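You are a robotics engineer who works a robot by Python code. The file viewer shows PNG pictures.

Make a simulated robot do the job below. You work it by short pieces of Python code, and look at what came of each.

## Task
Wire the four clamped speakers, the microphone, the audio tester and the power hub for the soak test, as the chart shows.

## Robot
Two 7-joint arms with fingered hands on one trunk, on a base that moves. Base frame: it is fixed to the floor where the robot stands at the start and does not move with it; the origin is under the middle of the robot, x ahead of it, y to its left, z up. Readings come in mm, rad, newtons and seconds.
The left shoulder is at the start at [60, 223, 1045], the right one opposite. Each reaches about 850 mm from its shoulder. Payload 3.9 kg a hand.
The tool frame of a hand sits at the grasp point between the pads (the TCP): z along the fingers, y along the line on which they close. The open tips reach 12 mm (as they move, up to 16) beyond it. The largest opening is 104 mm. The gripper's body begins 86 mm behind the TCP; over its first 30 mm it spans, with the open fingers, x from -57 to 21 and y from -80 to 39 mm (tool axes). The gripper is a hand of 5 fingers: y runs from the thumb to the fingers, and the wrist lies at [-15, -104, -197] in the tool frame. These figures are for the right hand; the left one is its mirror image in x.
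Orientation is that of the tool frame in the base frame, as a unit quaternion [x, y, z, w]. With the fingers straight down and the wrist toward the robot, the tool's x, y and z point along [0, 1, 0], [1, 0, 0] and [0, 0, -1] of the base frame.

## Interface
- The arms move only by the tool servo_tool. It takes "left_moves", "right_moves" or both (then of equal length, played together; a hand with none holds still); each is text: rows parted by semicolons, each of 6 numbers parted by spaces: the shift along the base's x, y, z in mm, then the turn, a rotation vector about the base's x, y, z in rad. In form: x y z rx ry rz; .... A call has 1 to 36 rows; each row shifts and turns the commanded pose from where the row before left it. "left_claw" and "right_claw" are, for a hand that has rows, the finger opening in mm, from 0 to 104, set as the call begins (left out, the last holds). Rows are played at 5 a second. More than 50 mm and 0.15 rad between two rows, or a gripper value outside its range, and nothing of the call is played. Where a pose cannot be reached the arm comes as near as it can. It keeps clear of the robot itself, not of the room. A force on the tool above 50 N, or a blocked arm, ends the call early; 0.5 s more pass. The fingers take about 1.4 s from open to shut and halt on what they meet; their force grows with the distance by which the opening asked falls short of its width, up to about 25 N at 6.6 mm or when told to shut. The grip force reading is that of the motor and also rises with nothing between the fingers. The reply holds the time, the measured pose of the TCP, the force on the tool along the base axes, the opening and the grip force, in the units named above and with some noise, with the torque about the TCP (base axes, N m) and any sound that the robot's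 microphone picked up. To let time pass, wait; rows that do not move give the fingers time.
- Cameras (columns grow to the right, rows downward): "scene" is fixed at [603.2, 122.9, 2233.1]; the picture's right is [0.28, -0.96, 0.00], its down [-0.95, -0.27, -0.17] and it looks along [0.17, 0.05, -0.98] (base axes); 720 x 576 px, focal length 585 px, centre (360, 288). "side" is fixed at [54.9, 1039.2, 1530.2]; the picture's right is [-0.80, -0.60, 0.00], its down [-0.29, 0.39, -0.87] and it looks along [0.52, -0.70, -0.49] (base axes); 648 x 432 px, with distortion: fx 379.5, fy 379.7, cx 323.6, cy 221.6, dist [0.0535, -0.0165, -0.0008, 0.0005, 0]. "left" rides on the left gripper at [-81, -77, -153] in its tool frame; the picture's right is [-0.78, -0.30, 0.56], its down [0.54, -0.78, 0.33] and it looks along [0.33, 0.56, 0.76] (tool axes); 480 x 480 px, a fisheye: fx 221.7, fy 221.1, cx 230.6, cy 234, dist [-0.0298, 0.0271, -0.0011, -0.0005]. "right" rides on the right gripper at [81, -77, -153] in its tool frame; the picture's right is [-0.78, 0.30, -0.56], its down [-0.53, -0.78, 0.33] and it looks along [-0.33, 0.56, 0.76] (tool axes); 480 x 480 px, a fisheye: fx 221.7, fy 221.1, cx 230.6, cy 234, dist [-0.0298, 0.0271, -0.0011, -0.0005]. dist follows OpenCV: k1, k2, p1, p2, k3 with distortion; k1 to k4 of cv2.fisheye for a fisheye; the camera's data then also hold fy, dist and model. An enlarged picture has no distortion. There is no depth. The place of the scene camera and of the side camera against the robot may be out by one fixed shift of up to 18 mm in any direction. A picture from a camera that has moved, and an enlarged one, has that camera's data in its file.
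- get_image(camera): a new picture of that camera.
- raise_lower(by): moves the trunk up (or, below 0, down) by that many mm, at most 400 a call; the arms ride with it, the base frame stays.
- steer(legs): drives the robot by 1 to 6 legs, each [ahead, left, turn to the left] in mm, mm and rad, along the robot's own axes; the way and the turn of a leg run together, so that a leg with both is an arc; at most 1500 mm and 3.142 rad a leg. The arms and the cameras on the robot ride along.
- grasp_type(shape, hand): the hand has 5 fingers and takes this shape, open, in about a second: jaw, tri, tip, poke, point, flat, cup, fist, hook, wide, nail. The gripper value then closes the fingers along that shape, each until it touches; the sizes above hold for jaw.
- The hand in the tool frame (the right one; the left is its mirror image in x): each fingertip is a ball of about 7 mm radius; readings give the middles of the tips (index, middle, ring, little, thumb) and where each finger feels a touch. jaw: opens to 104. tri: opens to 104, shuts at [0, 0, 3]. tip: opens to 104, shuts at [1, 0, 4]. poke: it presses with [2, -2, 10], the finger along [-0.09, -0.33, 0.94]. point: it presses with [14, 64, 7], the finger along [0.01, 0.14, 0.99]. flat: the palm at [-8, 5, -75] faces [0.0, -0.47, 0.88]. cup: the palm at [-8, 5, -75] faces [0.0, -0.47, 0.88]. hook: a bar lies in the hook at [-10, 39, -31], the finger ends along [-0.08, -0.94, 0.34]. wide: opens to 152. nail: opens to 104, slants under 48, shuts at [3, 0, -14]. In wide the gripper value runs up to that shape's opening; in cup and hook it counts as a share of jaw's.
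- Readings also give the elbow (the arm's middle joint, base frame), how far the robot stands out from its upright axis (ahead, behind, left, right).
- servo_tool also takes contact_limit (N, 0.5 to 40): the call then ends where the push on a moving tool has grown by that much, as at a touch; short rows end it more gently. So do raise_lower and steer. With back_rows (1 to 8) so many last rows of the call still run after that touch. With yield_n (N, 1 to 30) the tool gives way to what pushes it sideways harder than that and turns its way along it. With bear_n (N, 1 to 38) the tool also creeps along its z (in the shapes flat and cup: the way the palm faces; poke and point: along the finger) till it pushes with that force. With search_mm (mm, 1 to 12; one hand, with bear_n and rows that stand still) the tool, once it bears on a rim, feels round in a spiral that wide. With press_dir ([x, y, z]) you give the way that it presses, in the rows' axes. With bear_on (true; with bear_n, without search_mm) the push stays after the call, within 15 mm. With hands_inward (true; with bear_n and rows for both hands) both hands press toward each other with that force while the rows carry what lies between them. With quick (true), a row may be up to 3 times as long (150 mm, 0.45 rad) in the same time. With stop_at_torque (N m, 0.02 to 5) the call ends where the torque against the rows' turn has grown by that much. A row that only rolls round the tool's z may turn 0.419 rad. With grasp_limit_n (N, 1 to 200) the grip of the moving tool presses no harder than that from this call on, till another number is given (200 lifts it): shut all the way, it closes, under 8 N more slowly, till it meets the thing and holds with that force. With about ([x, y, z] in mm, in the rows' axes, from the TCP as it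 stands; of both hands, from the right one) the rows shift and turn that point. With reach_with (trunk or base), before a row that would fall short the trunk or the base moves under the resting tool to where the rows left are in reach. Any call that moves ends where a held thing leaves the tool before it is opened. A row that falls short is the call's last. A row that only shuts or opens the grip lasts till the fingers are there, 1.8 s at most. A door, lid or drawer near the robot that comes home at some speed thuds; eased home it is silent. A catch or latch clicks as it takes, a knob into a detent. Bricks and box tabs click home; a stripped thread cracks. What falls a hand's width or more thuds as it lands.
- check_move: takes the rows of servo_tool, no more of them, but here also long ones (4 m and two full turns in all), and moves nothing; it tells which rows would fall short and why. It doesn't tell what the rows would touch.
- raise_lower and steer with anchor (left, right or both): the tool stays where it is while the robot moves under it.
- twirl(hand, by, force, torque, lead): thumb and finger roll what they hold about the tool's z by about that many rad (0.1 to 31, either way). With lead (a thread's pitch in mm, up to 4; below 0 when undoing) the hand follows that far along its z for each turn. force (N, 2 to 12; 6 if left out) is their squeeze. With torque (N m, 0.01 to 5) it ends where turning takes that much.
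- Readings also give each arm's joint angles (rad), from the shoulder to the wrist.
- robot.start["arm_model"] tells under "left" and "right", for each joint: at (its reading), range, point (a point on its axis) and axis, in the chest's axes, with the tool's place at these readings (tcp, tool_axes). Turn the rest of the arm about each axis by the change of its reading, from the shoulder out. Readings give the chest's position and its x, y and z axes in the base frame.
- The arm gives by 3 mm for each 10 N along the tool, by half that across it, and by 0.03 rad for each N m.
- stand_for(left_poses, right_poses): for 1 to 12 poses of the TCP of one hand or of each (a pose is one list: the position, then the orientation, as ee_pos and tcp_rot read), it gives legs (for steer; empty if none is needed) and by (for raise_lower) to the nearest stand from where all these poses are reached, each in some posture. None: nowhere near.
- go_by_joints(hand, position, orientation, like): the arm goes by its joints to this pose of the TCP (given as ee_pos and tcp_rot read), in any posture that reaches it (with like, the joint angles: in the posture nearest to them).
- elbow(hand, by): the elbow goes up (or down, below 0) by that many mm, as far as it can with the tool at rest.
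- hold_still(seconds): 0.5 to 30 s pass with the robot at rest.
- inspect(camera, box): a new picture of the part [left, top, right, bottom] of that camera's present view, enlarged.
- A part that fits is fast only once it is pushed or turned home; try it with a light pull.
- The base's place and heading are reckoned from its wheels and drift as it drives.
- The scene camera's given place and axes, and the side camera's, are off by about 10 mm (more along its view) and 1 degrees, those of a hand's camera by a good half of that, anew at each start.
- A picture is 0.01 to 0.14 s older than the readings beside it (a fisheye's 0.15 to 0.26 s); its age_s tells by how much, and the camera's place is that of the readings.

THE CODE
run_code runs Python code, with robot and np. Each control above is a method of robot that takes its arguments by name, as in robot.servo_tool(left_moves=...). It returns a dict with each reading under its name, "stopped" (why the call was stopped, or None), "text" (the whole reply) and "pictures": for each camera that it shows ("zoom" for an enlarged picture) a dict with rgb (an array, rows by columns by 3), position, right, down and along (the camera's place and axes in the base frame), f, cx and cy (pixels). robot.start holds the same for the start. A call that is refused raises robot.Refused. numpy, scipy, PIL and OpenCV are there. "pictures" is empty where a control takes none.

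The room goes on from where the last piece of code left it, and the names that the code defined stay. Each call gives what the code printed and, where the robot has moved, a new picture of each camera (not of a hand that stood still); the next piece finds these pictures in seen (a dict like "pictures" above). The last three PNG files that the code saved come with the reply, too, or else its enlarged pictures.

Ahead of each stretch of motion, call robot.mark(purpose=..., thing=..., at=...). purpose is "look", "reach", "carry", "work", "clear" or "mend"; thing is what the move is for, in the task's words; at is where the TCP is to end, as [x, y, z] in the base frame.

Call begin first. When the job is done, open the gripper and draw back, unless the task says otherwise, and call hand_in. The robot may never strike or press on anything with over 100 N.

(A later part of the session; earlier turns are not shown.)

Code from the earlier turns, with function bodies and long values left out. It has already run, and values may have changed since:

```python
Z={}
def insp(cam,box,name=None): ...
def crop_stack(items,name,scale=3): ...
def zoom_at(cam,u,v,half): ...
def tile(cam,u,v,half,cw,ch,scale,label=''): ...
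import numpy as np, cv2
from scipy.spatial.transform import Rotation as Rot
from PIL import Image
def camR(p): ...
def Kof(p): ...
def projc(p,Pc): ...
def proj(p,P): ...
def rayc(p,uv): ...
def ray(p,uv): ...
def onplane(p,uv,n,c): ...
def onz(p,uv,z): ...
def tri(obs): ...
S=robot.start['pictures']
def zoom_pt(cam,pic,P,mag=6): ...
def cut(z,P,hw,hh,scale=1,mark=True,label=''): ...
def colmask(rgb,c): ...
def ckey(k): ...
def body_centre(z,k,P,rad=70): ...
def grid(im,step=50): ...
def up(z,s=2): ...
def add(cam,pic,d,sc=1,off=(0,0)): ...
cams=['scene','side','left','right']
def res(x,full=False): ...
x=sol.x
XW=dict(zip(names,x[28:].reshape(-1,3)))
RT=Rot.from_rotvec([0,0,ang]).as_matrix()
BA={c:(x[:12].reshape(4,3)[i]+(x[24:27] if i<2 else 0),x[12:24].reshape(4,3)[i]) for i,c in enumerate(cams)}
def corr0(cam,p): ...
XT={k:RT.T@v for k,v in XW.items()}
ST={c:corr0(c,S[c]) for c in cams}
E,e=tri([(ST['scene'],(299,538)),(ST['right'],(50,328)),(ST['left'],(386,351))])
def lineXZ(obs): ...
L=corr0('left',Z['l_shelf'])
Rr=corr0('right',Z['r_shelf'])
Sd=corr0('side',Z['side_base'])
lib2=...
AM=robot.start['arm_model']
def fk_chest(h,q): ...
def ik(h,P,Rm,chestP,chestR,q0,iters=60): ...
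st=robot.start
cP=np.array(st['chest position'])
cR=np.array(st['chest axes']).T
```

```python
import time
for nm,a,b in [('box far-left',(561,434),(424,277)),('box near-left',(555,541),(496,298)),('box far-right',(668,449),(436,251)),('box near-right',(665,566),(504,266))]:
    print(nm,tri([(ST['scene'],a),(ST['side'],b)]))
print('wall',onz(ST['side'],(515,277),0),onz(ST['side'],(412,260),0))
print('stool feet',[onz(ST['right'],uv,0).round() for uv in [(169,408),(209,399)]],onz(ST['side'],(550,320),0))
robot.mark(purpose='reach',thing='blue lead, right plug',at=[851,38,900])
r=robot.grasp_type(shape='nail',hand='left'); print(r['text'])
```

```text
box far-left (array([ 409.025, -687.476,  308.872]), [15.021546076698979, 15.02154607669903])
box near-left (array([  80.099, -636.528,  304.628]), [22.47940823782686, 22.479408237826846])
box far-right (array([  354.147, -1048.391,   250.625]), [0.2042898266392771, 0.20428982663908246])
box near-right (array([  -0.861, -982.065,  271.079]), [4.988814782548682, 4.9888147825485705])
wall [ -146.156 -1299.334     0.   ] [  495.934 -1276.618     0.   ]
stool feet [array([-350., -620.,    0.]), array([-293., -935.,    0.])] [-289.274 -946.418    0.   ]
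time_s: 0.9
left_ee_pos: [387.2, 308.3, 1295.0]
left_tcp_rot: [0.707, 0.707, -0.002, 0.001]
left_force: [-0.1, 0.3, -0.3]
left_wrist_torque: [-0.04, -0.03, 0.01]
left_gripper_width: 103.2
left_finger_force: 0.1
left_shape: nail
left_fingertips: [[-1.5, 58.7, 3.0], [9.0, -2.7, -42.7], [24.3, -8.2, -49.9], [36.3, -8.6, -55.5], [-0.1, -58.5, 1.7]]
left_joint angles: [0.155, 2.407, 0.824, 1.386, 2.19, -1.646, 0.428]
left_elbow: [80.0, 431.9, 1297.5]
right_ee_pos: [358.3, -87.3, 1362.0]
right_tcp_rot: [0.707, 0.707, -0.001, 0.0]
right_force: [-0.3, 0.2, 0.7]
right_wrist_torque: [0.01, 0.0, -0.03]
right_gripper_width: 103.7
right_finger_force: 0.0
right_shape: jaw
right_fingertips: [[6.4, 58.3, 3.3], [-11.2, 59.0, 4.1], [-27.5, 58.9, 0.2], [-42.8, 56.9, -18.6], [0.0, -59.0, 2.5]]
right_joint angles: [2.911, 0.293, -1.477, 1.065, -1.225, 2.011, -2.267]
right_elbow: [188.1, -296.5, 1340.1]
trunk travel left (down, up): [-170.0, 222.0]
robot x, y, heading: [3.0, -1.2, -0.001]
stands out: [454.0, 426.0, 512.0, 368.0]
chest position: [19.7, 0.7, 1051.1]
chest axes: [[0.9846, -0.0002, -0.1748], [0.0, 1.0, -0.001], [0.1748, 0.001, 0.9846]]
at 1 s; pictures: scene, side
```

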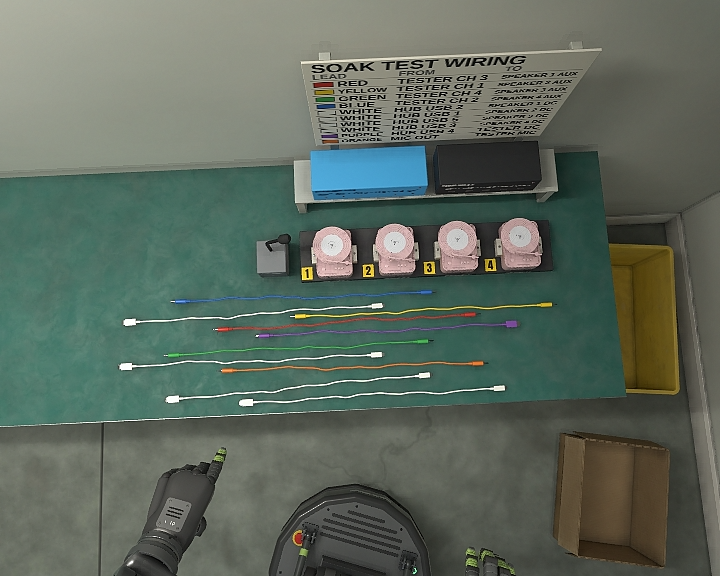

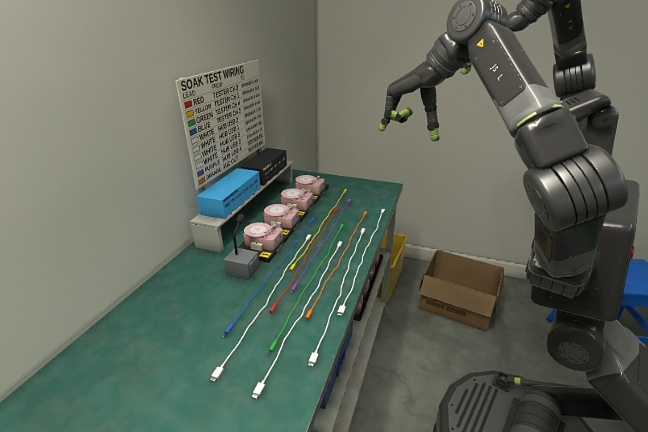

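```python
rS=r
a=insp('side',[355,55,463,147],'h1'); b=insp('scene',[130,435,250,531],'h2'); c=robot.get_image(camera='left')['pictures']['left']
d=insp('left',[110,170,290,350],'h3')
Image.fromarray(up(a)).save('t.png');Image.fromarray(b['rgb']).save('t2.png');Image.fromarray(np.hstack([up({'rgb':c['rgb']}),up(d)])).save('t3.png')
```

```text
at 1 s; pictures: t.png, t2.png, t3.png
```

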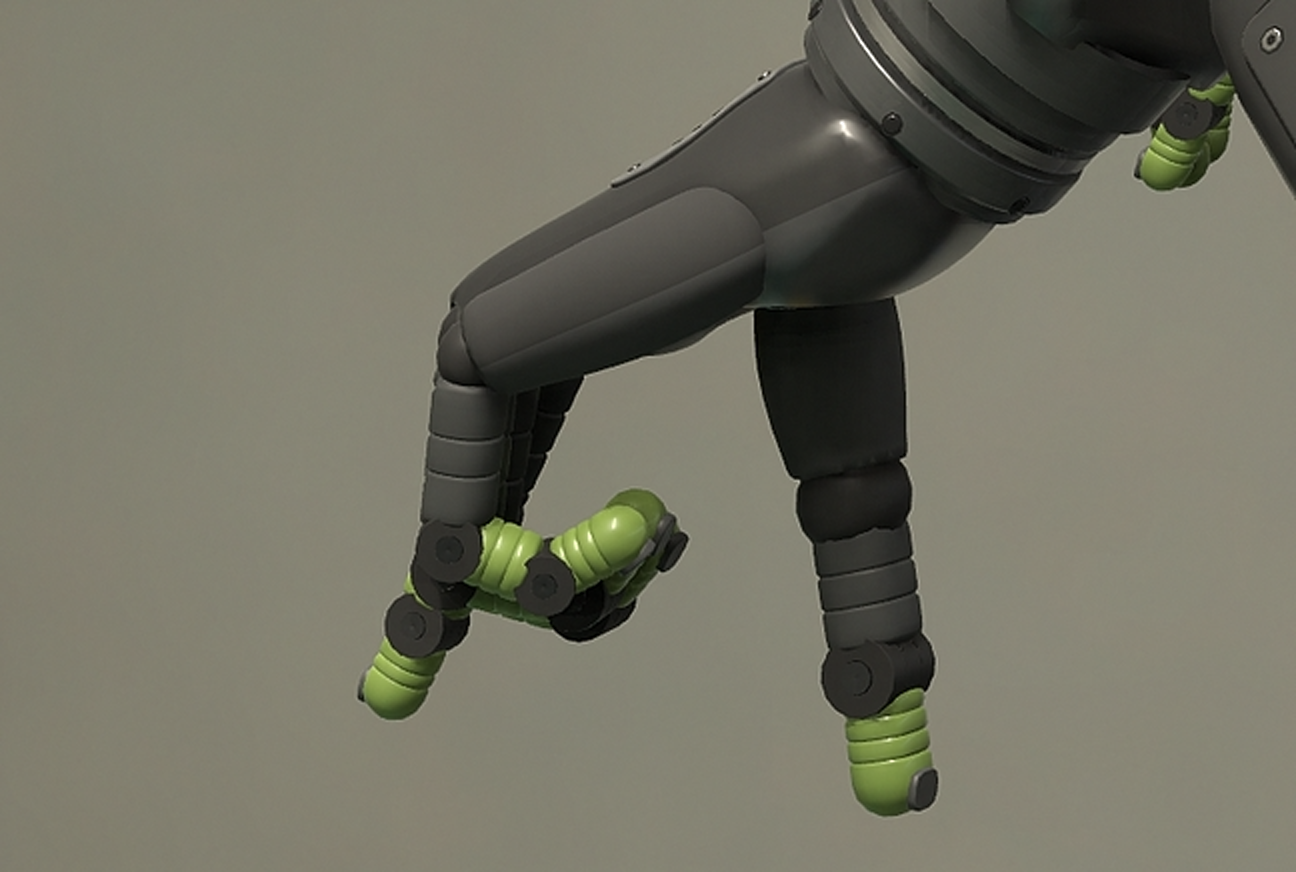

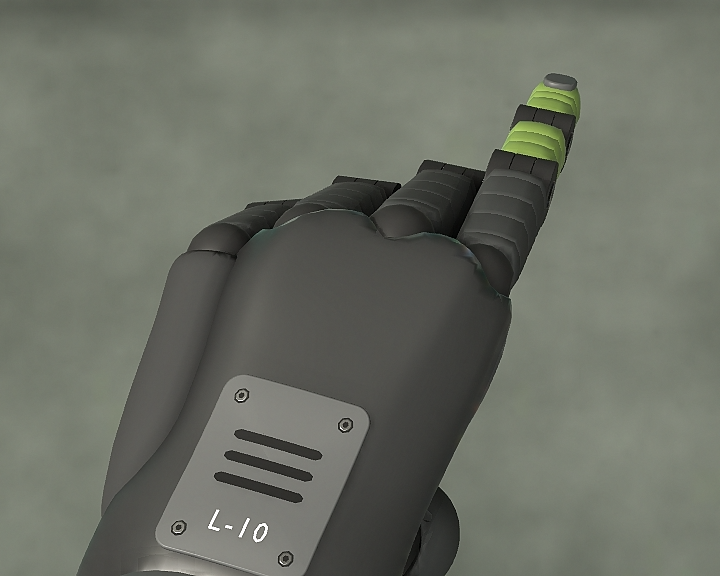

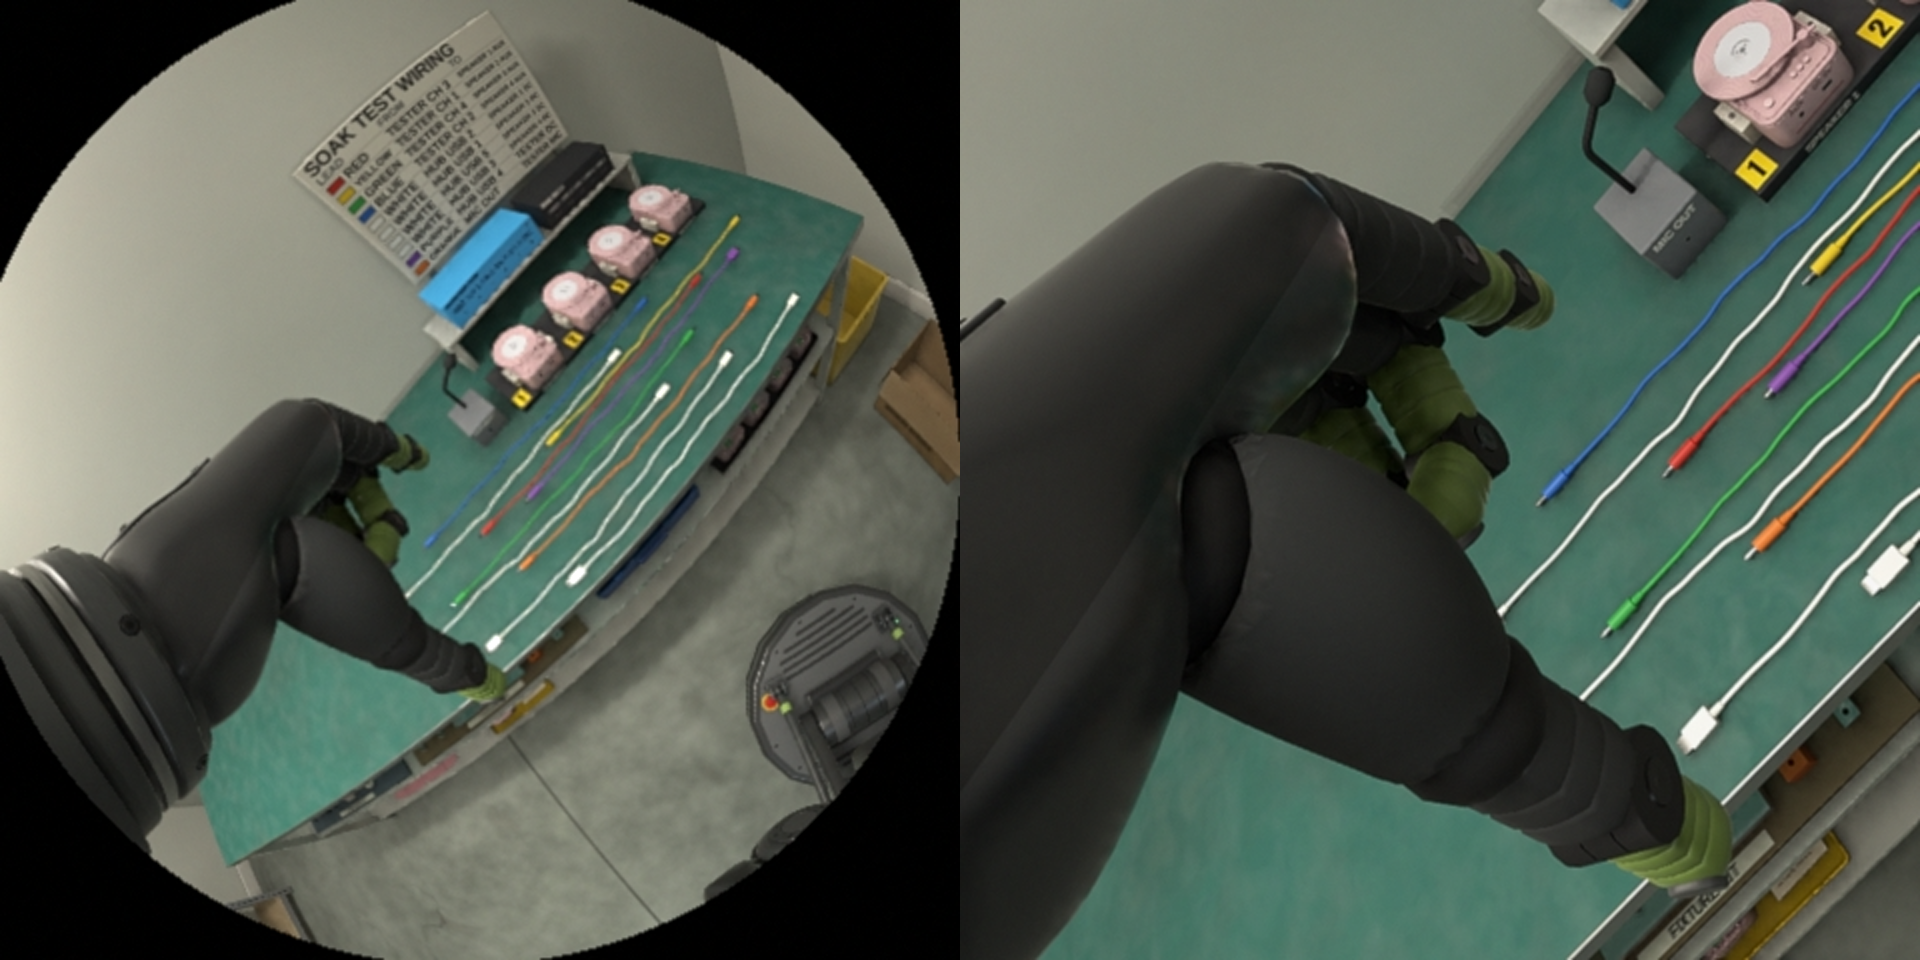

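```python
def Rz(a): return Rot.from_rotvec([0,0,a]).as_matrix()
def toolR(h,az,tilt=0):
    # az: direction (rad, table frame) the plug points; plug points to the index side; tilt leans the fingers toward the tip
    a=np.array([np.cos(az),np.sin(az),0]);dn=np.array([0,0,-1.])
    z=np.cos(tilt)*dn+np.sin(tilt)*a; xi=np.cos(tilt)*a-np.sin(tilt)*dn
    x=xi if h=='right' else -xi
    return np.c_[x,np.cross(z,x),z]
def quat(R): return Rot.from_matrix(R).as_quat().round(5).tolist()
for xx in (700,760,820,900,1000):
  for zz in (830,939):
    R=toolR('left',0)
    r=robot.stand_for(left_poses=[[xx,330,zz]+quat(R)])
    print(xx,zz,r['text'].replace('\n',' | '))
```

```text
700 830 legs: [[150.0, 0.0, 0.0]] | by: 0.0
700 939 legs: [[150.0, 0.0, 0.0]] | by: 0.0
760 830 legs: [[150.0, 0.0, 0.0]] | by: -100.0
760 939 legs: [[225.0, 0.0, 0.0]] | by: 0.0
820 830 legs: [[225.0, 0.0, 0.0]] | by: -100.0
820 939 legs: [[300.0, 0.0, 0.0]] | by: 0.0
900 830 legs: [[300.0, 0.0, 0.0]] | by: -100.0
900 939 legs: [[300.0, 0.0, 0.0], [0.0, 0.0, -0.262]] | by: 0.0
1000 830 legs: [[300.0, 0.0, 0.0], [0.0, 0.0, -0.524]] | by: -100.0
1000 939 legs: [[300.0, 0.0, 0.0], [0.0, 0.0, -1.047]] | by: 0.0
at 1 s; pictures: scene, side
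```

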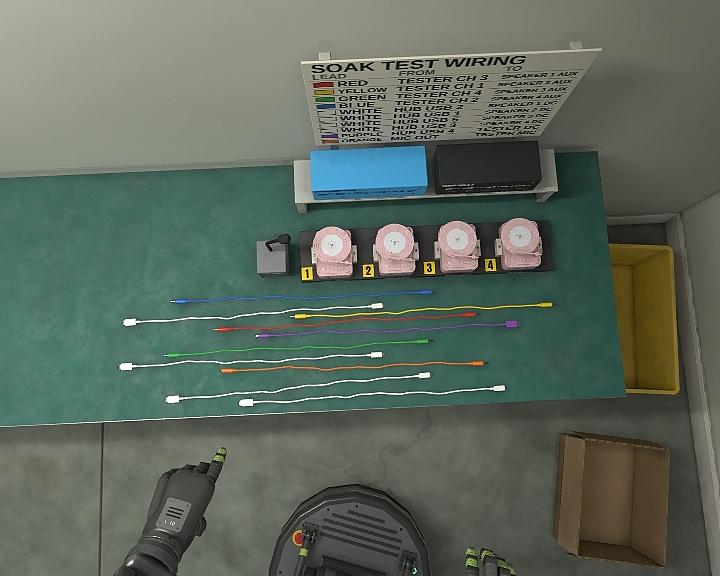

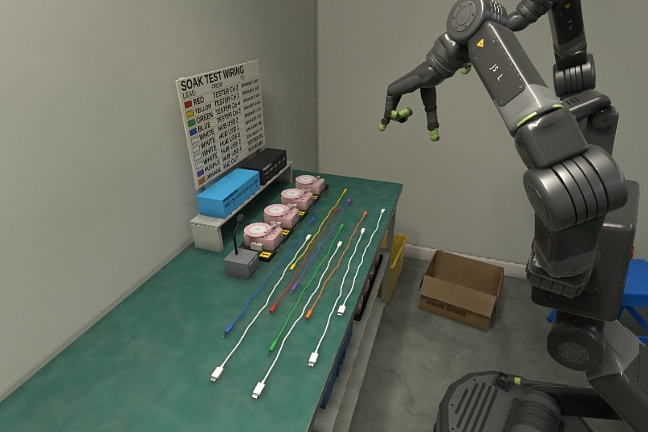

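```python
def chest_for(Xb,Yb,hd,zc=1051,lean=0.1757,xo=17):
    R=Rz(hd)@Rot.from_rotvec([0,lean,0]).as_matrix()
    return np.array([Xb,Yb,zc])+Rz(hd)@np.array([xo,0,0]),R
def ik_sw(h,P,Rm,cP,cR,q0,sw,iters=40):
    # sw: elbow swivel from straight down (0) through outward (pi/2) to up (pi)
    Pc=cR.T@(P-cP);Rc=cR.T@Rm;sg=1 if h=='left' else -1
    Sh=np.array(AM[h]['point'][1]);W=Pc+Rc@np.array([15*sg,-104,-197]);d=W-Sh;Lw=np.linalg.norm(d);n=d/Lw
    if Lw>628: return None
    dn=cR.T@np.array([0,0,-1.]);dn=dn-n*(n@dn);dn/=np.linalg.norm(dn);out=np.cross(n,dn)*sg
    v=np.cos(sw)*dn+np.sin(sw)*out;nv=np.cross(n,v)
    q=np.array(q0,float)
    a=(328**2-303**2+Lw**2)/(2*Lw);Et=Sh+a*n+np.sqrt(max(328**2-a*a,1))*v
    for it in range(iters):
        p,R,pts,axs=fk_chest(h,q)
        we=0.5 if it<12 else 0.02
        e=np.r_[(Pc-p)/300,Rot.from_matrix(Rc@R.T).as_rotvec(),we*(Et-pts[3])/300]
        Je=np.cross(axs,pts[3]-pts).T/300*we;Je[:,3:]=0
        J=np.vstack([np.cross(axs,p-pts).T/300,axs.T,Je])
        dq=np.linalg.solve(J.T@J+1e-4*np.eye(7),J.T@e);dq*=min(1,0.5/np.abs(dq).max());q=q+dq
        if it>13 and np.linalg.norm(e[:6])<2e-3: break
    q=(q+np.pi)%(2*np.pi)-np.pi
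    rg=np.array(AM[h]['range'])
    return q,np.minimum(q-rg[:,0],rg[:,1]-q),pts@cR.T+cP,np.linalg.norm(e[:6]),Lw
picksR={k:XT[k] for k in ['blR','w1C','yeR','reR','puR','grR','w2C','orR','w3C','w4C']}
def poses1(t=0):
    o=[(k,P-[0,0,10],toolR('left',-np.pi/2,t)) for k,P in picksR.items()]
    o+=[(k,XT[k]+[-15,0,-10],toolR('left',0,t)) for k in ['A1','A2','D3','D4','U4']]
    return o
qL=np.array([0.6,0.9,0.0,1.3,2.0,-1.3,0.4])
for stand in [(235,-310,-0.7,1051),(235,-310,-0.7,1200)]:
    cP,cR=chest_for(*stand);print(stand)
    for k,P,R in poses1():
        s=''
        for sw in (0.9,1.5,2.1):
            o=ik_sw('left',P,R,cP,cR,qL,sw)
            if o is None: s+=' far';continue
            s+=' | %s m%.2f(j%d) ez%d'%(np.round(o[0],1),o[1].min(),o[1].argmin()+1,o[2][3,2])
        print(k,0 if o is None else int(o[4]),s)
```

```text
(235, -310, -0.7, 1051)
blR 301  | [ 0.1  0.9  0.3  2.3  0.6 -1.8  0.9] m0.21(j6) ez851 | [-0.5  1.4  0.6  2.3  0.8 -1.4  1.4] m0.24(j4) ez1002 | [ 0.1  2.  -0.3  2.3  0.9 -1.   1.8] m0.24(j4) ez1160
w1C 286  | [-0.4  0.8  1.   2.3  0.7 -1.6  0.6] m0.18(j4) ez849 | [-1.2  1.   1.3  2.3  0.9 -1.2  1. ] m-0.00(j1) ez1002 | [-2.2  1.   1.9  2.3  0.8 -0.8  1.5] m-1.03(j1) ez1162
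yeR 409  | [ 1.1  0.5 -0.8  1.9  0.3 -2.   1.4] m-0.03(j6) ez875 | [ 1.6  0.7 -1.5  1.9  0.8 -1.8  1.8] m0.25(j6) ez1006 | [ 2.1  0.5 -2.2  1.9  1.2 -1.3  2.1] m0.36(j3) ez1143
reR 275  | [ 0.5  0.9 -0.3  2.4  0.4 -2.   1.2] m-0.04(j6) ez847 | [ 1.3  1.3 -1.2  2.4  0.8 -1.7  1.7] m0.14(j4) ez1001 | [ 2.6  1.  -2.7  2.4  0.9 -1.3  2.1] m-0.13(j3) ez1162
puR 315  | [ 0.9  0.7 -0.7  2.2  0.4 -2.2  1.4] m-0.16(j6) ez853 | [ 1.5  0.9 -1.5  2.2  0.8 -1.8  1.9] m0.16(j6) ez1002 | [ 2.3  0.7 -2.3  2.2  1.1 -1.4  2.2] m0.24(j3) ez1158
grR 183  | [-0.2  0.8  0.5  2.7  0.5 -2.   1. ] m-0.17(j4) ez834 | [-0.9  1.3  0.9  2.7  0.7 -1.6  1.5] m-0.17(j4) ez995 | [-2.7  1.2  2.5  2.7  0.7 -1.2  2. ] m-1.57(j1) ez1163
w2C 184  | [-0.6  0.4  1.2  2.7  0.8 -1.7  0.6] m-0.17(j4) ez834 | [-1.2  0.6  1.3  2.7  0.8 -1.2  1. ] m-0.17(j4) ez995 | [-1.9  0.7  1.5  2.7  0.6 -0.8  1.5] m-0.79(j1) ez1163
orR 191  | [ 0.7  0.7 -0.6  2.7  0.4 -2.4  1.6] m-0.39(j6) ez835 | [ 1.5  1.  -1.5  2.7  0.8 -2.   2.2] m-0.15(j4) ez996 | [ 2.3  0.8 -2.4  2.7  1.  -1.6  2.6] m-0.15(j4) ez1164
w3C 107  | [-0.3  0.7  0.4  2.9  0.4 -2.1  1.1] m-0.43(j4) ez823 | [-0.7  1.3  0.6  2.9  0.6 -1.8  1.7] m-0.43(j4) ez978 | [-2.9  1.2  2.6  2.9  0.5 -1.5  2.2] m-1.79(j1) ez1140
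w4C 202  | [ 0.9  0.5 -1.   2.6  0.5 -2.6  1.9] m-0.60(j6) ez836 | [ 1.6  0.6 -1.6  2.6  1.  -2.2  2.6] m-0.17(j6) ez997 | [ 2.2  0.4 -2.2  2.6  1.2 -1.6  2.8] m-0.11(j4) ez1164
A1 420  | [ 0.1  1.1  0.6  1.8  0.4 -2.4  1.7] m-0.35(j6) ez896 | [-1.1  1.4  1.3  1.8  1.  -2.   2.2] m-0.04(j6) ez1025 | [-2.7  1.2  2.5  1.8  1.4 -1.6  2.4] m-1.56(j1) ez1160
A2 417  | [ 0.7  1.  -0.1  1.8  0.5 -2.6  2.1] m-0.56(j6) ez895 | [ 1.4  1.4 -1.2  1.8  1.2 -2.2  2.6] m-0.19(j6) ez1025 | [-0.4  2.   0.2  1.8  1.6 -1.7  2.7] m0.29(j6) ez1161
D3 479  | [ 1.2  0.7 -0.6  1.5  0.6 -2.6  2.5] m-0.60(j6) ez915 | [ 1.7  0.9 -1.5  1.5  1.3 -2.2  2.9] m-0.23(j6) ez1027 | [ 2.2  0.8 -2.3  1.5  1.8 -1.8  2.9] m0.14(j7) ez1145
D4 570  | [ 1.4  0.3 -0.9  1.   0.6 -2.5  2.5] m-0.45(j6) ez958 | [ 1.7  0.4 -1.5  1.   1.3 -2.2  2.8] m-0.21(j6) ez1032 | [ 2.   0.4 -2.1  1.   1.8 -1.9  2.8] m0.09(j6) ez1110
U4 0  far far far
(235, -310, -0.7, 1200)
blR 353  | [-0.1  0.7  0.2  2.1  0.2 -1.4  0.9] m0.43(j4) ez950 | [-0.1  1.2 -0.2  2.1  0.4 -1.2  1.4] m0.43(j4) ez1072 | [-1.1  1.8  0.5  2.1  0.4 -1.   2. ] m0.08(j1) ez1199
w1C 340  | [-0.4  0.5  0.7  2.1  0.4 -1.2  0.5] m0.38(j4) ez949 | [-0.8  0.9  0.6  2.1  0.4 -1.   1.1] m0.37(j1) ez1071 | [-1.6  1.3  1.   2.1  0.3 -0.8  1.7] m-0.46(j1) ez1198
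yeR 449  | [ 0.8  0.5 -0.9  1.7  0.2 -1.7  1.5] m0.30(j6) ez967 | [ 1.3  0.6 -1.6  1.7  0.6 -1.5  1.9] m0.46(j6) ez1078 | [ 1.8  0.5 -2.3  1.7  0.9 -1.2  2.2] m0.31(j3) ez1194
reR 331  | [ 0.2  0.7 -0.3  2.2  0.1 -1.6  1.2] m0.34(j4) ez949 | [ 0.8  1.1 -1.1  2.2  0.3 -1.5  1.8] m0.34(j4) ez1070 | [ 1.8  1.  -2.4  2.2  0.5 -1.3  2.3] m0.13(j3) ez1197
puR 365  | [ 0.6  0.6 -0.8  2.   0.1 -1.8  1.5] m0.23(j6) ez951 | [ 1.2  0.8 -1.6  2.   0.5 -1.6  2. ] m0.37(j6) ez1072 | [ 1.8  0.7 -2.3  2.   0.7 -1.3  2.4] m0.22(j3) ez1199
grR 260  | [-0.4  0.5  0.2  2.4  0.1 -1.4  1. ] m0.09(j4) ez955 | [-0.5  1.1  0.   2.4  0.1 -1.4  1.5] m0.09(j4) ez1064 | [-1.4  1.6  0.7  2.4  0.1 -1.3  2.1] m-0.26(j1) ez1177
w2C 260  | [-0.6  0.1  0.7  2.4  0.4 -1.2  0.3] m0.09(j4) ez955 | [-1.   0.5  0.6  2.4  0.2 -1.   1. ] m0.09(j4) ez1063 | [-1.4  1.   0.6  2.4 -0.  -0.9  1.7] m-0.24(j1) ez1177
orR 265  | [ 0.2  0.8 -0.8  2.4 -0.1 -1.9  1.6] m0.11(j4) ez953 | [ 1.   1.  -1.7  2.4  0.3 -1.8  2.2] m0.11(j4) ez1064 | [ 1.8  0.7 -2.5  2.4  0.5 -1.6  2.7] m0.08(j3) ez1180
w3C 213  | [-0.7  0.5  0.1  2.6 -0.2 -1.4  1.1] m-0.07(j4) ez981 | [-0.6  1.  -0.2  2.6 -0.2 -1.5  1.7] m-0.07(j4) ez1057 | [ 0.8  1.4 -1.8  2.6 -0.1 -1.6  2.2] m-0.07(j4) ez1136
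w4C 273  | [ 0.6  0.7 -1.3  2.4  0.  -2.1  1.9] m-0.09(j6) ez951 | [ 1.3  0.6 -2.   2.4  0.5 -2.   2.5] m0.05(j6) ez1065 | [ 1.8  0.3 -2.5  2.4  0.8 -1.6  3. ] m-0.00(j7) ez1183
A1 447  | [-0.   0.8  0.5  1.7  0.2 -2.1  1.8] m-0.04(j6) ez981 | [-0.3  1.2  0.3  1.7  0.8 -1.8  2.3] m0.18(j6) ez1095 | [-3.   1.5  2.6  1.7  1.2 -1.4  2.5] m-1.85(j1) ez1216
A2 445  | [ 0.4  0.8 -0.1  1.7  0.3 -2.2  2.2] m-0.24(j6) ez980 | [ 0.7  1.2 -0.8  1.7  0.9 -2.   2.6] m0.03(j6) ez1095 | [ 2.   1.2 -2.5  1.7  1.4 -1.5  2.8] m0.11(j3) ez1216
D3 503  | [ 0.9  0.6 -0.6  1.4  0.5 -2.3  2.5] m-0.30(j6) ez999 | [ 1.3  0.8 -1.4  1.4  1.1 -2.   2.8] m-0.01(j6) ez1099 | [ 1.8  0.7 -2.2  1.4  1.6 -1.6  2.9] m0.08(j7) ez1203
D4 590  | [ 1.2  0.3 -0.9  0.8  0.5 -2.2  2.6] m-0.15(j6) ez1046 | [ 1.5  0.3 -1.5  0.8  1.2 -2.   2.8] m0.04(j6) ez1105 | [ 1.7  0.3 -2.1  0.8  1.7 -1.7  2.8] m0.21(j7) ez1167
U4 0  far far far
at 1 s; pictures: none, as the robot has not moved
```

```python
def rate(h,poses,stand,q0,sws=(1.0,1.4,1.8,2.1),lean=0.1757):
    cP,cR=chest_for(*stand,lean=lean);T=[]
    for k,P,R in poses:
        row=[]
        for sw in sws:
            o=ik_sw(h,P,R,cP,cR,q0,sw,iters=22)
            row.append(-1 if o is None or o[3]>0.02 else o[1].min())
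        T.append(row)
    return np.array(T)
t0=time.time();out=[]
def posesS(t):
    o=[(k,XT[k]-[0,0,10],toolR('left',-np.pi/2,t)) for k in ['yeR','w2C','w3C','w4C']]
    return o+[(k,XT[k]+[-15,0,-10],toolR('left',0,t)) for k in ['A1','D3','D4']]
for t in (0,0.26):
  for Xb in (170,230):
    for hd in (-0.31,-0.6,-0.9):
      for zc in (1180,1260):
        T=rate('left',posesS(t),(Xb,-330,hd,zc),qL)
        print(t,Xb,hd,zc,'best',T.max(1).round(2),'common',T.min(0).round(2))
print(time.time()-t0)
```

```text
0 170 -0.31 1180 best [ 0.52  0.35  0.19  0.39  0.41  0.31 -1.  ] common [-1. -1. -1. -1.]
0 170 -0.31 1260 best [ 0.45  0.53  0.39  0.41  0.54 -1.   -1.  ] common [-1. -1. -1. -1.]
0 170 -0.6 1180 best [ 0.67  0.24  0.04  0.19  0.4   0.35 -1.  ] common [-1. -1. -1. -1.]
0 170 -0.6 1260 best [ 0.71  0.43  0.25  0.38  0.59  0.4  -1.  ] common [-1. -1. -1. -1.]
0 170 -0.9 1180 best [ 0.66  0.23 -0.04  0.01  0.23  0.24  0.28] common [-0.23 -0.05 -0.12 -0.69]
0 170 -0.9 1260 best [0.76 0.42 0.19 0.22 0.46 0.28 0.34] common [-0.05  0.1   0.06 -0.11]
0 230 -0.31 1180 best [ 0.56  0.17  0.03  0.28  0.35  0.33 -1.  ] common [-1. -1. -1. -1.]
0 230 -0.31 1260 best [ 0.5   0.37  0.25  0.31  0.46  0.4  -1.  ] common [-1. -1. -1. -1.]
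0 230 -0.6 1180 best [ 0.62  0.09 -0.1   0.1   0.54  0.16  0.26] common [-0.27 -0.1  -0.1  -0.39]
0 230 -0.6 1260 best [0.6  0.29 0.14 0.27 0.5  0.18 0.35] common [-0.09  0.07  0.14  0.04]
0 230 -0.9 1180 best [ 0.54  0.11 -0.14 -0.06  0.16  0.06  0.05] common [-0.34 -0.14 -0.14 -0.63]
0 230 -0.9 1260 best [0.63 0.27 0.11 0.12 0.31 0.07 0.09] common [-0.16  0.03  0.05 -0.16]
0.26 170 -0.31 1180 best [ 0.68  0.42  0.19  0.29  0.51  0.29 -1.  ] common [-1. -1. -1. -1.]
0.26 170 -0.31 1260 best [ 0.61  0.6   0.4   0.49  0.5   0.35 -1.  ] common [-1. -1. -1. -1.]
0.26 170 -0.6 1180 best [0.78 0.33 0.07 0.11 0.5  0.09 0.23] common [-0.11  0.03 -0.02 -0.43]
0.26 170 -0.6 1260 best [ 0.93  0.52  0.29  0.32  0.46  0.19 -1.  ] common [-1. -1. -1. -1.]
0.26 170 -0.9 1180 best [ 0.63  0.36  0.04 -0.05  0.37 -0.01 -0.01] common [-0.19 -0.05 -0.11 -0.59]
0.26 170 -0.9 1260 best [0.81 0.45 0.26 0.19 0.51 0.13 0.12] common [-0.    0.12 -0.02 -0.11]
0.26 230 -0.31 1180 best [ 0.71  0.25  0.04  0.18  0.39  0.06 -1.  ] common [-1.   -1.   -1.   -1.32]
0.26 230 -0.31 1260 best [ 0.65  0.44  0.26  0.38  0.38  0.18 -1.  ] common [-1. -1. -1. -1.]
0.26 230 -0.6 1180 best [ 0.64  0.19 -0.06  0.02  0.4  -0.07 -0.01] common [-0.24 -0.07 -0.12 -0.34]
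0.26 230 -0.6 1260 best [0.79 0.39 0.18 0.24 0.38 0.05 0.09] common [-0.06  0.05 -0.12 -0.09]
0.26 230 -0.9 1180 best [ 0.46  0.25 -0.06 -0.12  0.29  0.   -0.02] common [-0.3  -0.12 -0.13 -0.55]
0.26 230 -0.9 1260 best [ 0.65  0.28  0.18  0.14  0.45  0.03 -0.02] common [-0.11 -0.08 -0.07 -0.17]
9.591068506240845
at 1 s; pictures: none, as the robot has not moved
```

```python
qR=np.array([0.6,0.9,0.0,1.3,-1.0,1.5,-1.5])
def posesU(t):
    o=[(k,XT[k]-[0,0,10],toolR('right',np.pi/2,t)) for k in ['yeL','w1A','w2A','w3A','w4A']]
    return o+[(k,XT[k]+[-15,0,-10],toolR('right',0,t)) for k in ['MO','MIC','U1','U5']]
for t in (0,0.17):
  for Yb in (-100,0,100):
    for hd in (0.7,1.0,1.3):
      for zc in (1260,):
        T=rate('right',posesU(t),(238,Yb,hd,zc),qR,sws=(0.6,1.0,1.4,1.8,2.1))
        print(t,Yb,hd,zc,'best',T.max(1).round(2),'sw',T.argmax(1))
```

```text
0 -100 0.7 1260 best [ 0.34 -1.   -1.   -1.    0.34 -1.   -1.    0.44  0.53] sw [3 0 0 0 3 0 0 4 3]
0 -100 1.0 1260 best [ 0.27 -1.   -1.    0.31  0.39  0.35  0.32  0.37  0.41] sw [4 0 0 2 3 4 4 3 2]
0 -100 1.3 1260 best [ 0.18 -1.   -1.    0.49  0.32  0.43  0.37  0.25  0.24] sw [4 0 0 3 3 4 4 2 2]
0 0 0.7 1260 best [ 0.25 -1.   -1.    0.24  0.38  0.38 -1.    0.46  0.4 ] sw [4 0 0 2 3 4 0 3 4]
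0 0 1.0 1260 best [ 0.1  -1.    0.32  0.47  0.3   0.44  0.39  0.48  0.5 ] sw [4 0 2 3 3 4 4 3 3]
0 0 1.3 1260 best [-0.09  0.59  0.6   0.4   0.24  0.48  0.43  0.27 -1.  ] sw [4 3 3 3 3 4 4 2 0]
0 100 0.7 1260 best [ 0.04  0.26  0.27  0.43  0.29  0.41  0.43  0.59 -1.  ] sw [4 2 2 3 3 4 4 3 0]
0 100 1.0 1260 best [-0.14  0.55  0.57  0.38  0.21  0.42  0.31  0.4  -1.  ] sw [4 3 3 3 3 4 3 2 0]
0 100 1.3 1260 best [-0.17  0.46  0.49  0.31  0.12  0.51  0.16  0.24 -1.  ] sw [0 3 3 3 3 4 2 2 0]
0.17 -100 0.7 1260 best [ 0.27 -1.   -1.   -1.    0.41 -1.   -1.    0.43  0.6 ] sw [4 0 0 0 3 0 0 3 3]
0.17 -100 1.0 1260 best [ 0.14 -1.   -1.    0.39  0.42  0.41  0.4   0.6   0.35] sw [4 0 0 3 3 4 4 4 2]
0.17 -100 1.3 1260 best [-0.03 -1.    0.5   0.53  0.33  0.45  0.28  0.32  0.2 ] sw [4 0 3 3 3 4 3 2 2]
0.17 0 0.7 1260 best [ 0.07 -1.   -1.    0.27  0.33  0.41  0.44  0.52  0.71] sw [4 0 0 3 3 4 4 3 3]
0.17 0 1.0 1260 best [-0.1   0.52  0.46  0.49  0.29  0.42  0.34  0.36  0.37] sw [4 3 3 3 3 4 4 2 2]
0.17 0 1.3 1260 best [-0.24  0.47  0.49  0.43  0.19  0.49  0.32  0.23  0.19] sw [1 3 3 3 3 4 3 2 2]
0.17 100 0.7 1260 best [-0.13  0.41  0.34  0.42  0.14  0.39  0.41  0.66 -1.  ] sw [3 3 3 3 3 4 4 3 0]
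0.17 100 1.0 1260 best [-0.14  0.42  0.44  0.37  0.11  0.39  0.36  0.35 -1.  ] sw [0 3 3 3 0 4 3 2 0]
0.17 100 1.3 1260 best [ 0.07  0.38  0.36  0.29  0.1   0.51  0.21  0.19 -1.  ] sw [0 4 3 3 0 4 2 2 0]
at 1 s; pictures: none, as the robot has not moved
```

```python
cur=dict(rS)
def upd(r):
    global cur
    cur.update({k:v for k,v in r.items() if k!='pictures'}); return r
def brief(r,h):
    ex=[l for l in r['text'].split('\n') if not any(l.startswith(p) for p in ('left_','right_','time_s','trunk travel','robot x','stands out','chest '))]
    print('t',r.get('time_s'),'stopped',r['stopped'],'|',' ; '.join(ex))
def se2_leg(Xb,Yb,hd):
    x0,y0,h0=cur['robot x, y, heading']
    pb=Rtb.T@(np.array([Xb,Yb,0.])-np.array([ttb[0],ttb[1],0]));hb=hd-np.arctan2(Rtb[1,0],Rtb[0,0])
    d=(Rz(-h0)@(pb-[x0,y0,0]))[:2];th=hb-h0
    V=np.eye(2) if abs(th)<1e-6 else np.array([[np.sin(th),-(1-np.cos(th))],[1-np.cos(th),np.sin(th)]])/th
    v=np.linalg.solve(V,d);return [float(v[0]),float(v[1]),float(th)]
Rtb=RT.T.copy();ttb=np.zeros(3)
robot.mark(purpose='reach',thing='blue lead, right plug',at=[851,38,860])
r=upd(robot.raise_lower(by=200,anchor='left'));print(r['text'])
```

```text
time_s: 4.5
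left_ee_pos: [387.6, 308.3, 1294.9]
left_tcp_rot: [0.707, 0.707, -0.002, 0.001]
left_force: [-0.3, -0.3, -0.2]
left_wrist_torque: [0.02, 0.01, 0.03]
left_gripper_width: 104.4
left_finger_force: 0.1
left_shape: nail
left_fingertips: [[-0.7, 57.9, 2.0], [9.0, -2.8, -46.9], [24.8, -6.7, -54.6], [36.1, -7.8, -62.2], [-0.4, -60.3, 1.8]]
left_joint angles: [-0.063, 2.133, 0.564, 2.004, 1.876, -1.204, 0.717]
left_elbow: [38.7, 492.2, 1438.4]
right_ee_pos: [358.3, -86.8, 1561.8]
right_tcp_rot: [0.707, 0.707, -0.001, 0.002]
right_force: [-0.3, 0.3, -0.6]
right_wrist_torque: [0.02, 0.04, 0.01]
right_gripper_width: 103.7
right_finger_force: 0.1
right_shape: jaw
right_fingertips: [[6.4, 58.3, 3.3], [-11.2, 59.0, 4.1], [-27.5, 58.9, 0.2], [-42.8, 56.9, -18.6], [0.0, -59.0, 2.5]]
right_joint angles: [2.602, 0.26, -1.375, 1.0, -1.396, 2.014, -2.325]
right_elbow: [173.1, -285.3, 1530.8]
trunk travel left (down, up): [-370.0, 22.0]
robot x, y, heading: [3.0, -1.2, -0.001]
stands out: [455.0, 320.0, 577.0, 361.0]
chest position: [-29.3, 0.2, 1255.0]
chest axes: [[1.0, 0.0, -0.0026], [0.0, 1.0, -0.0012], [0.0026, 0.0012, 1.0]]
at 4 s; pictures: scene, right, side
```

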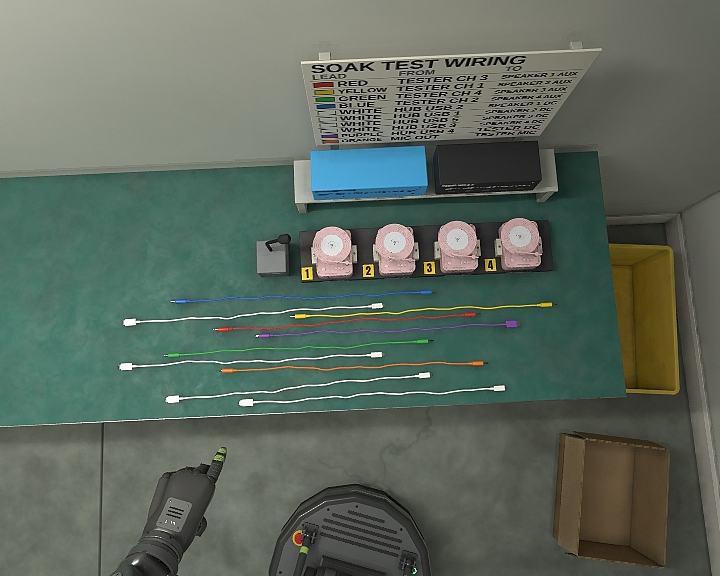

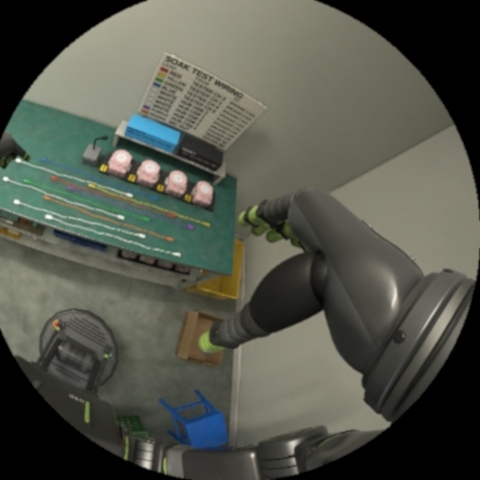

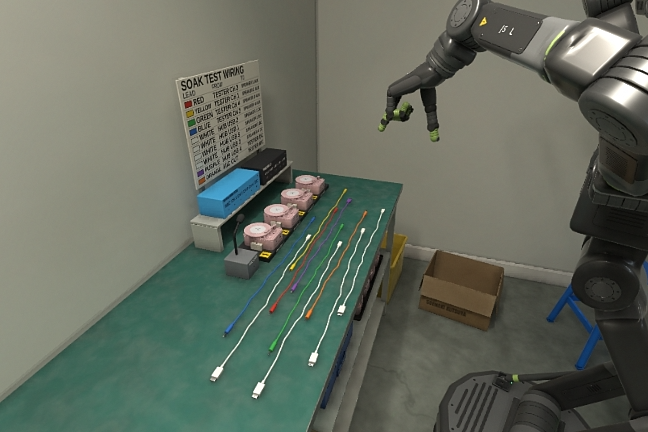

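```python
def chest_for(Xb,Yb,hd,zc=1255,lean=0,xo=-32):
    R=Rz(hd)@Rot.from_rotvec([0,lean,0]).as_matrix()
    return np.array([Xb,Yb,zc])+Rz(hd)@np.array([xo,0,0]),R
for t in (0,0.12):
  for Xb in (215,240):
    for hd in (-0.65,-0.8,-0.95):
        T=rate('left',posesS(t),(Xb,-330,hd,1255),qL,lean=0)
        print(t,Xb,hd,'best',T.max(1).round(2),'common',T.min(0).round(2))
for t in (0,0.12):
  for Yb in (-100,0,100):
    for hd in (0.9,1.2,1.5):
        T=rate('right',posesU(t),(240,Yb,hd,1255),qR,sws=(0.6,1.0,1.4,1.8,2.1),lean=0)
        print(t,Yb,hd,'best',T.max(1).round(2),'sw',T.argmax(1))
```

```text
0 215 -0.65 best [ 0.69  0.38  0.23  0.39  0.58  0.35 -1.  ] common [-1. -1. -1. -1.]
0 215 -0.8 best [ 0.69  0.35  0.18  0.33  0.56  0.27 -1.  ] common [-1. -1. -1. -1.]
0 215 -0.95 best [0.72 0.34 0.15 0.26 0.31 0.19 0.29] common [-0.09  0.07 -0.1  -0.26]
0 240 -0.65 best [ 0.64  0.32  0.19  0.34  0.51  0.27 -1.  ] common [-1. -1. -1. -1.]
0 240 -0.8 best [0.67 0.3  0.14 0.29 0.5  0.17 0.35] common [-0.09  0.07 -0.04 -0.19]
0 240 -0.95 best [0.67 0.28 0.12 0.19 0.28 0.11 0.18] common [-0.13  0.04 -0.11 -0.31]
0.12 215 -0.65 best [ 0.78  0.41  0.24  0.37  0.53  0.22 -1.  ] common [-1. -1. -1. -1.]
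0.12 215 -0.8 best [0.72 0.38 0.19 0.29 0.53 0.12 0.31] common [-0.02  0.12 -0.05 -0.22]
0.12 215 -0.95 best [0.78 0.36 0.17 0.23 0.37 0.09 0.14] common [-0.07  0.09 -0.11 -0.28]
0.12 240 -0.65 best [ 0.73  0.36  0.19  0.33  0.49  0.12 -1.  ] common [-1. -1. -1. -1.]
0.12 240 -0.8 best [0.67 0.34 0.15 0.26 0.41 0.08 0.17] common [-0.08  0.08 -0.06 -0.22]
0.12 240 -0.95 best [0.75 0.26 0.14 0.2  0.34 0.05 0.1 ] common [-0.12  0.05 -0.12 -0.33]
0 -100 0.9 best [ 0.33 -1.   -1.   -1.    0.48 -1.   -1.    0.47  0.6 ] sw [3 0 0 0 3 0 0 4 4]
0 -100 1.2 best [ 0.34 -1.   -1.    0.47  0.39  0.35 -1.    0.22  0.27] sw [4 0 0 3 3 4 0 2 2]
0 -100 1.5 best [ 0.18 -1.   -1.    0.5   0.33  0.42  0.37  0.06  0.04] sw [4 0 0 3 3 4 4 2 1]
0 0 0.9 best [ 0.26 -1.   -1.    0.38  0.39  0.38 -1.    0.5  -1.  ] sw [4 0 0 3 3 4 0 4 0]
0 0 1.2 best [ 0.1  -1.    0.45  0.48  0.31  0.44  0.39  0.34  0.28] sw [4 0 3 3 3 4 4 2 2]
0 0 1.5 best [-0.12  0.6   0.61  0.4   0.25  0.48  0.11  0.04 -1.  ] sw [3 3 3 3 3 4 2 1 0]
0 100 0.9 best [ 0.04  0.43  0.43  0.47  0.31  0.46  0.43  0.57 -1.  ] sw [4 3 3 3 3 4 4 4 0]
0 100 1.2 best [-0.13  0.55  0.58  0.39  0.22  0.49  0.32  0.24 -1.  ] sw [4 3 3 3 3 4 3 2 0]
0 100 1.5 best [-0.18  0.46  0.5   0.32  0.13  0.22  0.17  0.05 -1.  ] sw [0 3 3 3 3 3 2 1 0]
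0.12 -100 0.9 best [ 0.31 -1.   -1.   -1.    0.5  -1.   -1.    0.42  0.59] sw [4 0 0 0 3 0 0 3 3]
0.12 -100 1.2 best [ 0.21 -1.   -1.    0.56  0.42  0.4   0.39  0.25  0.19] sw [4 0 0 3 3 4 4 2 2]
0.12 -100 1.5 best [ 0.04 -1.   -1.    0.54  0.34  0.45  0.28  0.04  0.04] sw [4 0 0 3 3 4 3 2 1]
0.12 0 0.9 best [ 0.13 -1.   -1.    0.44  0.38  0.43  0.43  0.52  0.63] sw [4 0 0 3 3 4 4 3 4]
0.12 0 1.2 best [-0.03  0.37  0.61  0.51  0.32  0.46  0.36  0.26  0.14] sw [4 4 3 3 3 4 4 2 2]
0.12 0 1.5 best [-0.2   0.51  0.53  0.43  0.24  0.49  0.13  0.03  0.07] sw [4 3 3 3 3 4 2 1 1]
0.12 100 0.9 best [-0.08  0.56  0.51  0.46  0.18  0.44  0.44  0.65 -1.  ] sw [4 3 3 3 3 4 4 3 0]
0.12 100 1.2 best [-0.19  0.46  0.48  0.41  0.11  0.5   0.38  0.16 -1.  ] sw [1 3 3 3 3 4 4 2 0]
0.12 100 1.5 best [-0.01  0.45  0.4   0.33  0.11  0.2   0.14  0.05 -1.  ] sw [0 4 3 3 0 3 2 1 0]
at 4 s; pictures: none, as the robot has not moved
```

```python
a=insp('scene',[530,420,700,556+20],'box_sc');b=insp('right',[165,300,240,375],'box_r');c=insp('side',[405,245,520,335],'box_s')
def padto(im,H): return np.pad(im,((0,H-im.shape[0]),(0,0),(0,0)))
Image.fromarray(np.hstack([a['rgb'],padto(b['rgb'],576),padto(c['rgb'],576)])).save('t.png')
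```

```text
at 4 s; pictures: t.png
```

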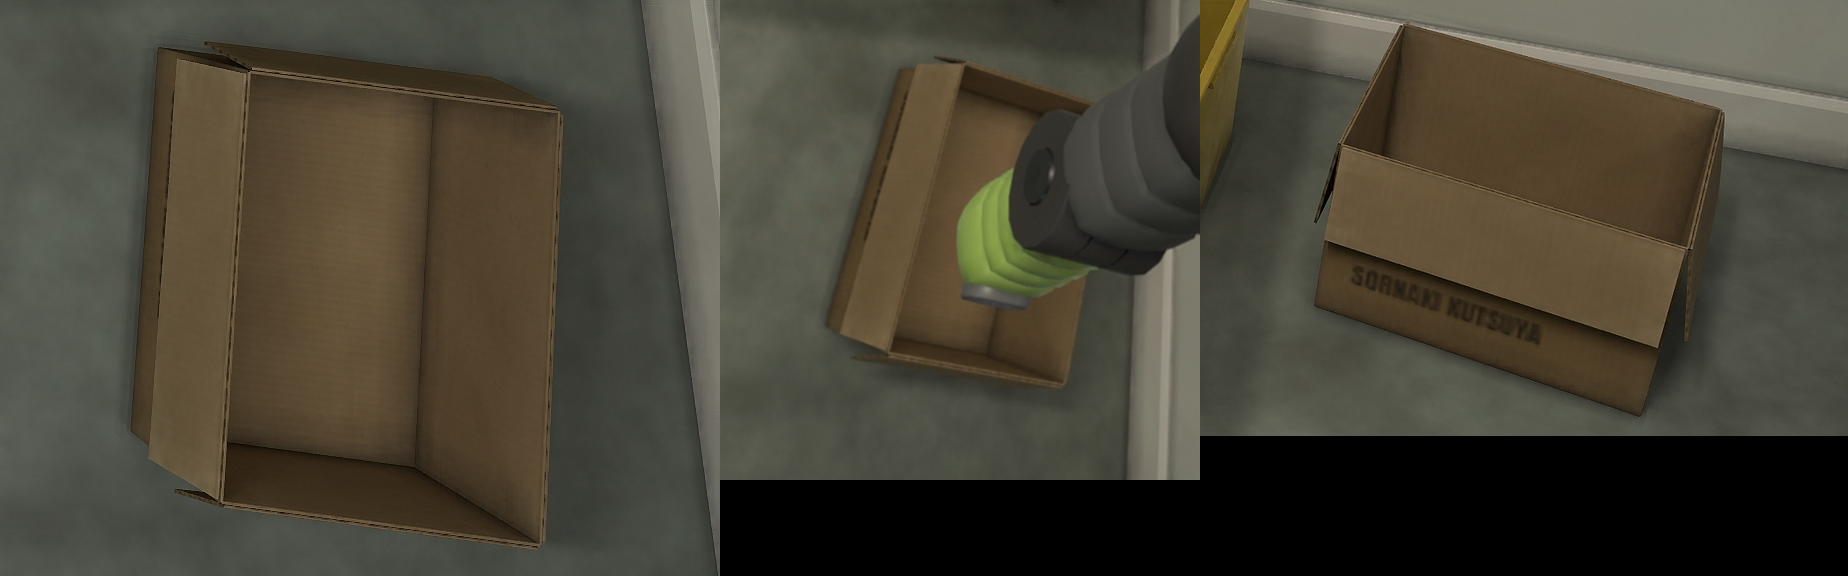

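```python
a_=corr0('scene',Z['box_sc']);c_=corr0('side',Z['box_s'])
for p,q in [((178,59),(1324,239)),((149,458),(1676,351)),((158,48),(1315,305)),((132,430),(1641,415))]:
    print(tri([(a_,p),(c_,(q[0]-1200,q[1]))]))
```

```text
(array([ 400.029, -755.931,  142.621]), [0.44346040885277044, 0.44346040885269106])
(array([  39.059, -695.075,  137.806]), [9.70205643276546, 9.702056432765342])
(array([ 399.255, -776.734,   26.528]), [1.0259275752948467, 1.0259275752948138])
(array([  42.926, -715.466,   24.639]), [1.795963168351465, 1.7959631683514086])
at 4 s; pictures: none, as the robot has not moved
```

```python
leg=se2_leg(150,-300,-0.75);print(leg)
r=upd(robot.steer(legs=[leg]));brief(r,'left');print(cur['robot x, y, heading'],Rtb@np.r_[cur['robot x, y, heading'][:2],0])
if r['stopped'] is None:
    leg=se2_leg(228,-378,-0.75);print(leg);leg[2]=0
    r=upd(robot.steer(legs=[leg]));print(r['text']);print(Rtb@np.r_[cur['robot x, y, heading'][:2],0])
```

```text
[280.3036851807393, -183.6901966604897, -0.4380727127269383]
t 7.4 stopped None | 
[228.9, -234.7, -0.436] [ 146.12  -293.476    0.   ]
[117.51613363944604, -6.212950989021969, -0.0030727127269383203]
time_s: 9.4
left_ee_pos: [814.6, -173.1, 1294.8]
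left_tcp_rot: [0.842, 0.539, -0.002, 0.001]
left_force: [-0.1, 0.8, 0.0]
left_wrist_torque: [-0.01, -0.01, 0.0]
left_gripper_width: 104.4
left_finger_force: 0.1
left_shape: nail
left_fingertips: [[-0.7, 57.9, 2.0], [9.0, -2.8, -46.9], [24.8, -6.7, -54.6], [36.1, -7.8, -62.2], [-0.4, -60.3, 1.8]]
left_joint angles: [-0.061, 2.133, 0.564, 2.0, 1.878, -1.206, 0.716]
left_elbow: [575.4, 143.5, 1440.3]
right_ee_pos: [621.6, -519.1, 1561.5]
right_tcp_rot: [0.842, 0.539, -0.001, 0.0]
right_force: [-0.2, 0.2, 0.3]
right_wrist_torque: [0.0, 0.02, -0.03]
right_gripper_width: 104.0
right_finger_force: 0.0
right_shape: jaw
right_fingertips: [[6.4, 58.3, 3.3], [-11.2, 59.0, 4.1], [-27.5, 58.9, 0.2], [-42.8, 56.9, -18.6], [0.0, -59.0, 2.5]]
right_joint angles: [2.602, 0.26, -1.375, 1.0, -1.396, 2.011, -2.325]
right_elbow: [369.9, -623.6, 1534.7]
trunk travel left (down, up): [-369.0, 22.0]
robot x, y, heading: [333.5, -291.1, -0.436]
stands out: [455.0, 319.0, 577.0, 361.0]
chest position: [307.2, -276.3, 1255.3]
chest axes: [[0.908, -0.419, -0.0028], [0.419, 0.908, -0.0014], [0.0031, 0.0001, 1.0]]
[ 228.449 -379.173    0.   ]
at 9 s; pictures: scene, right, left, side
```

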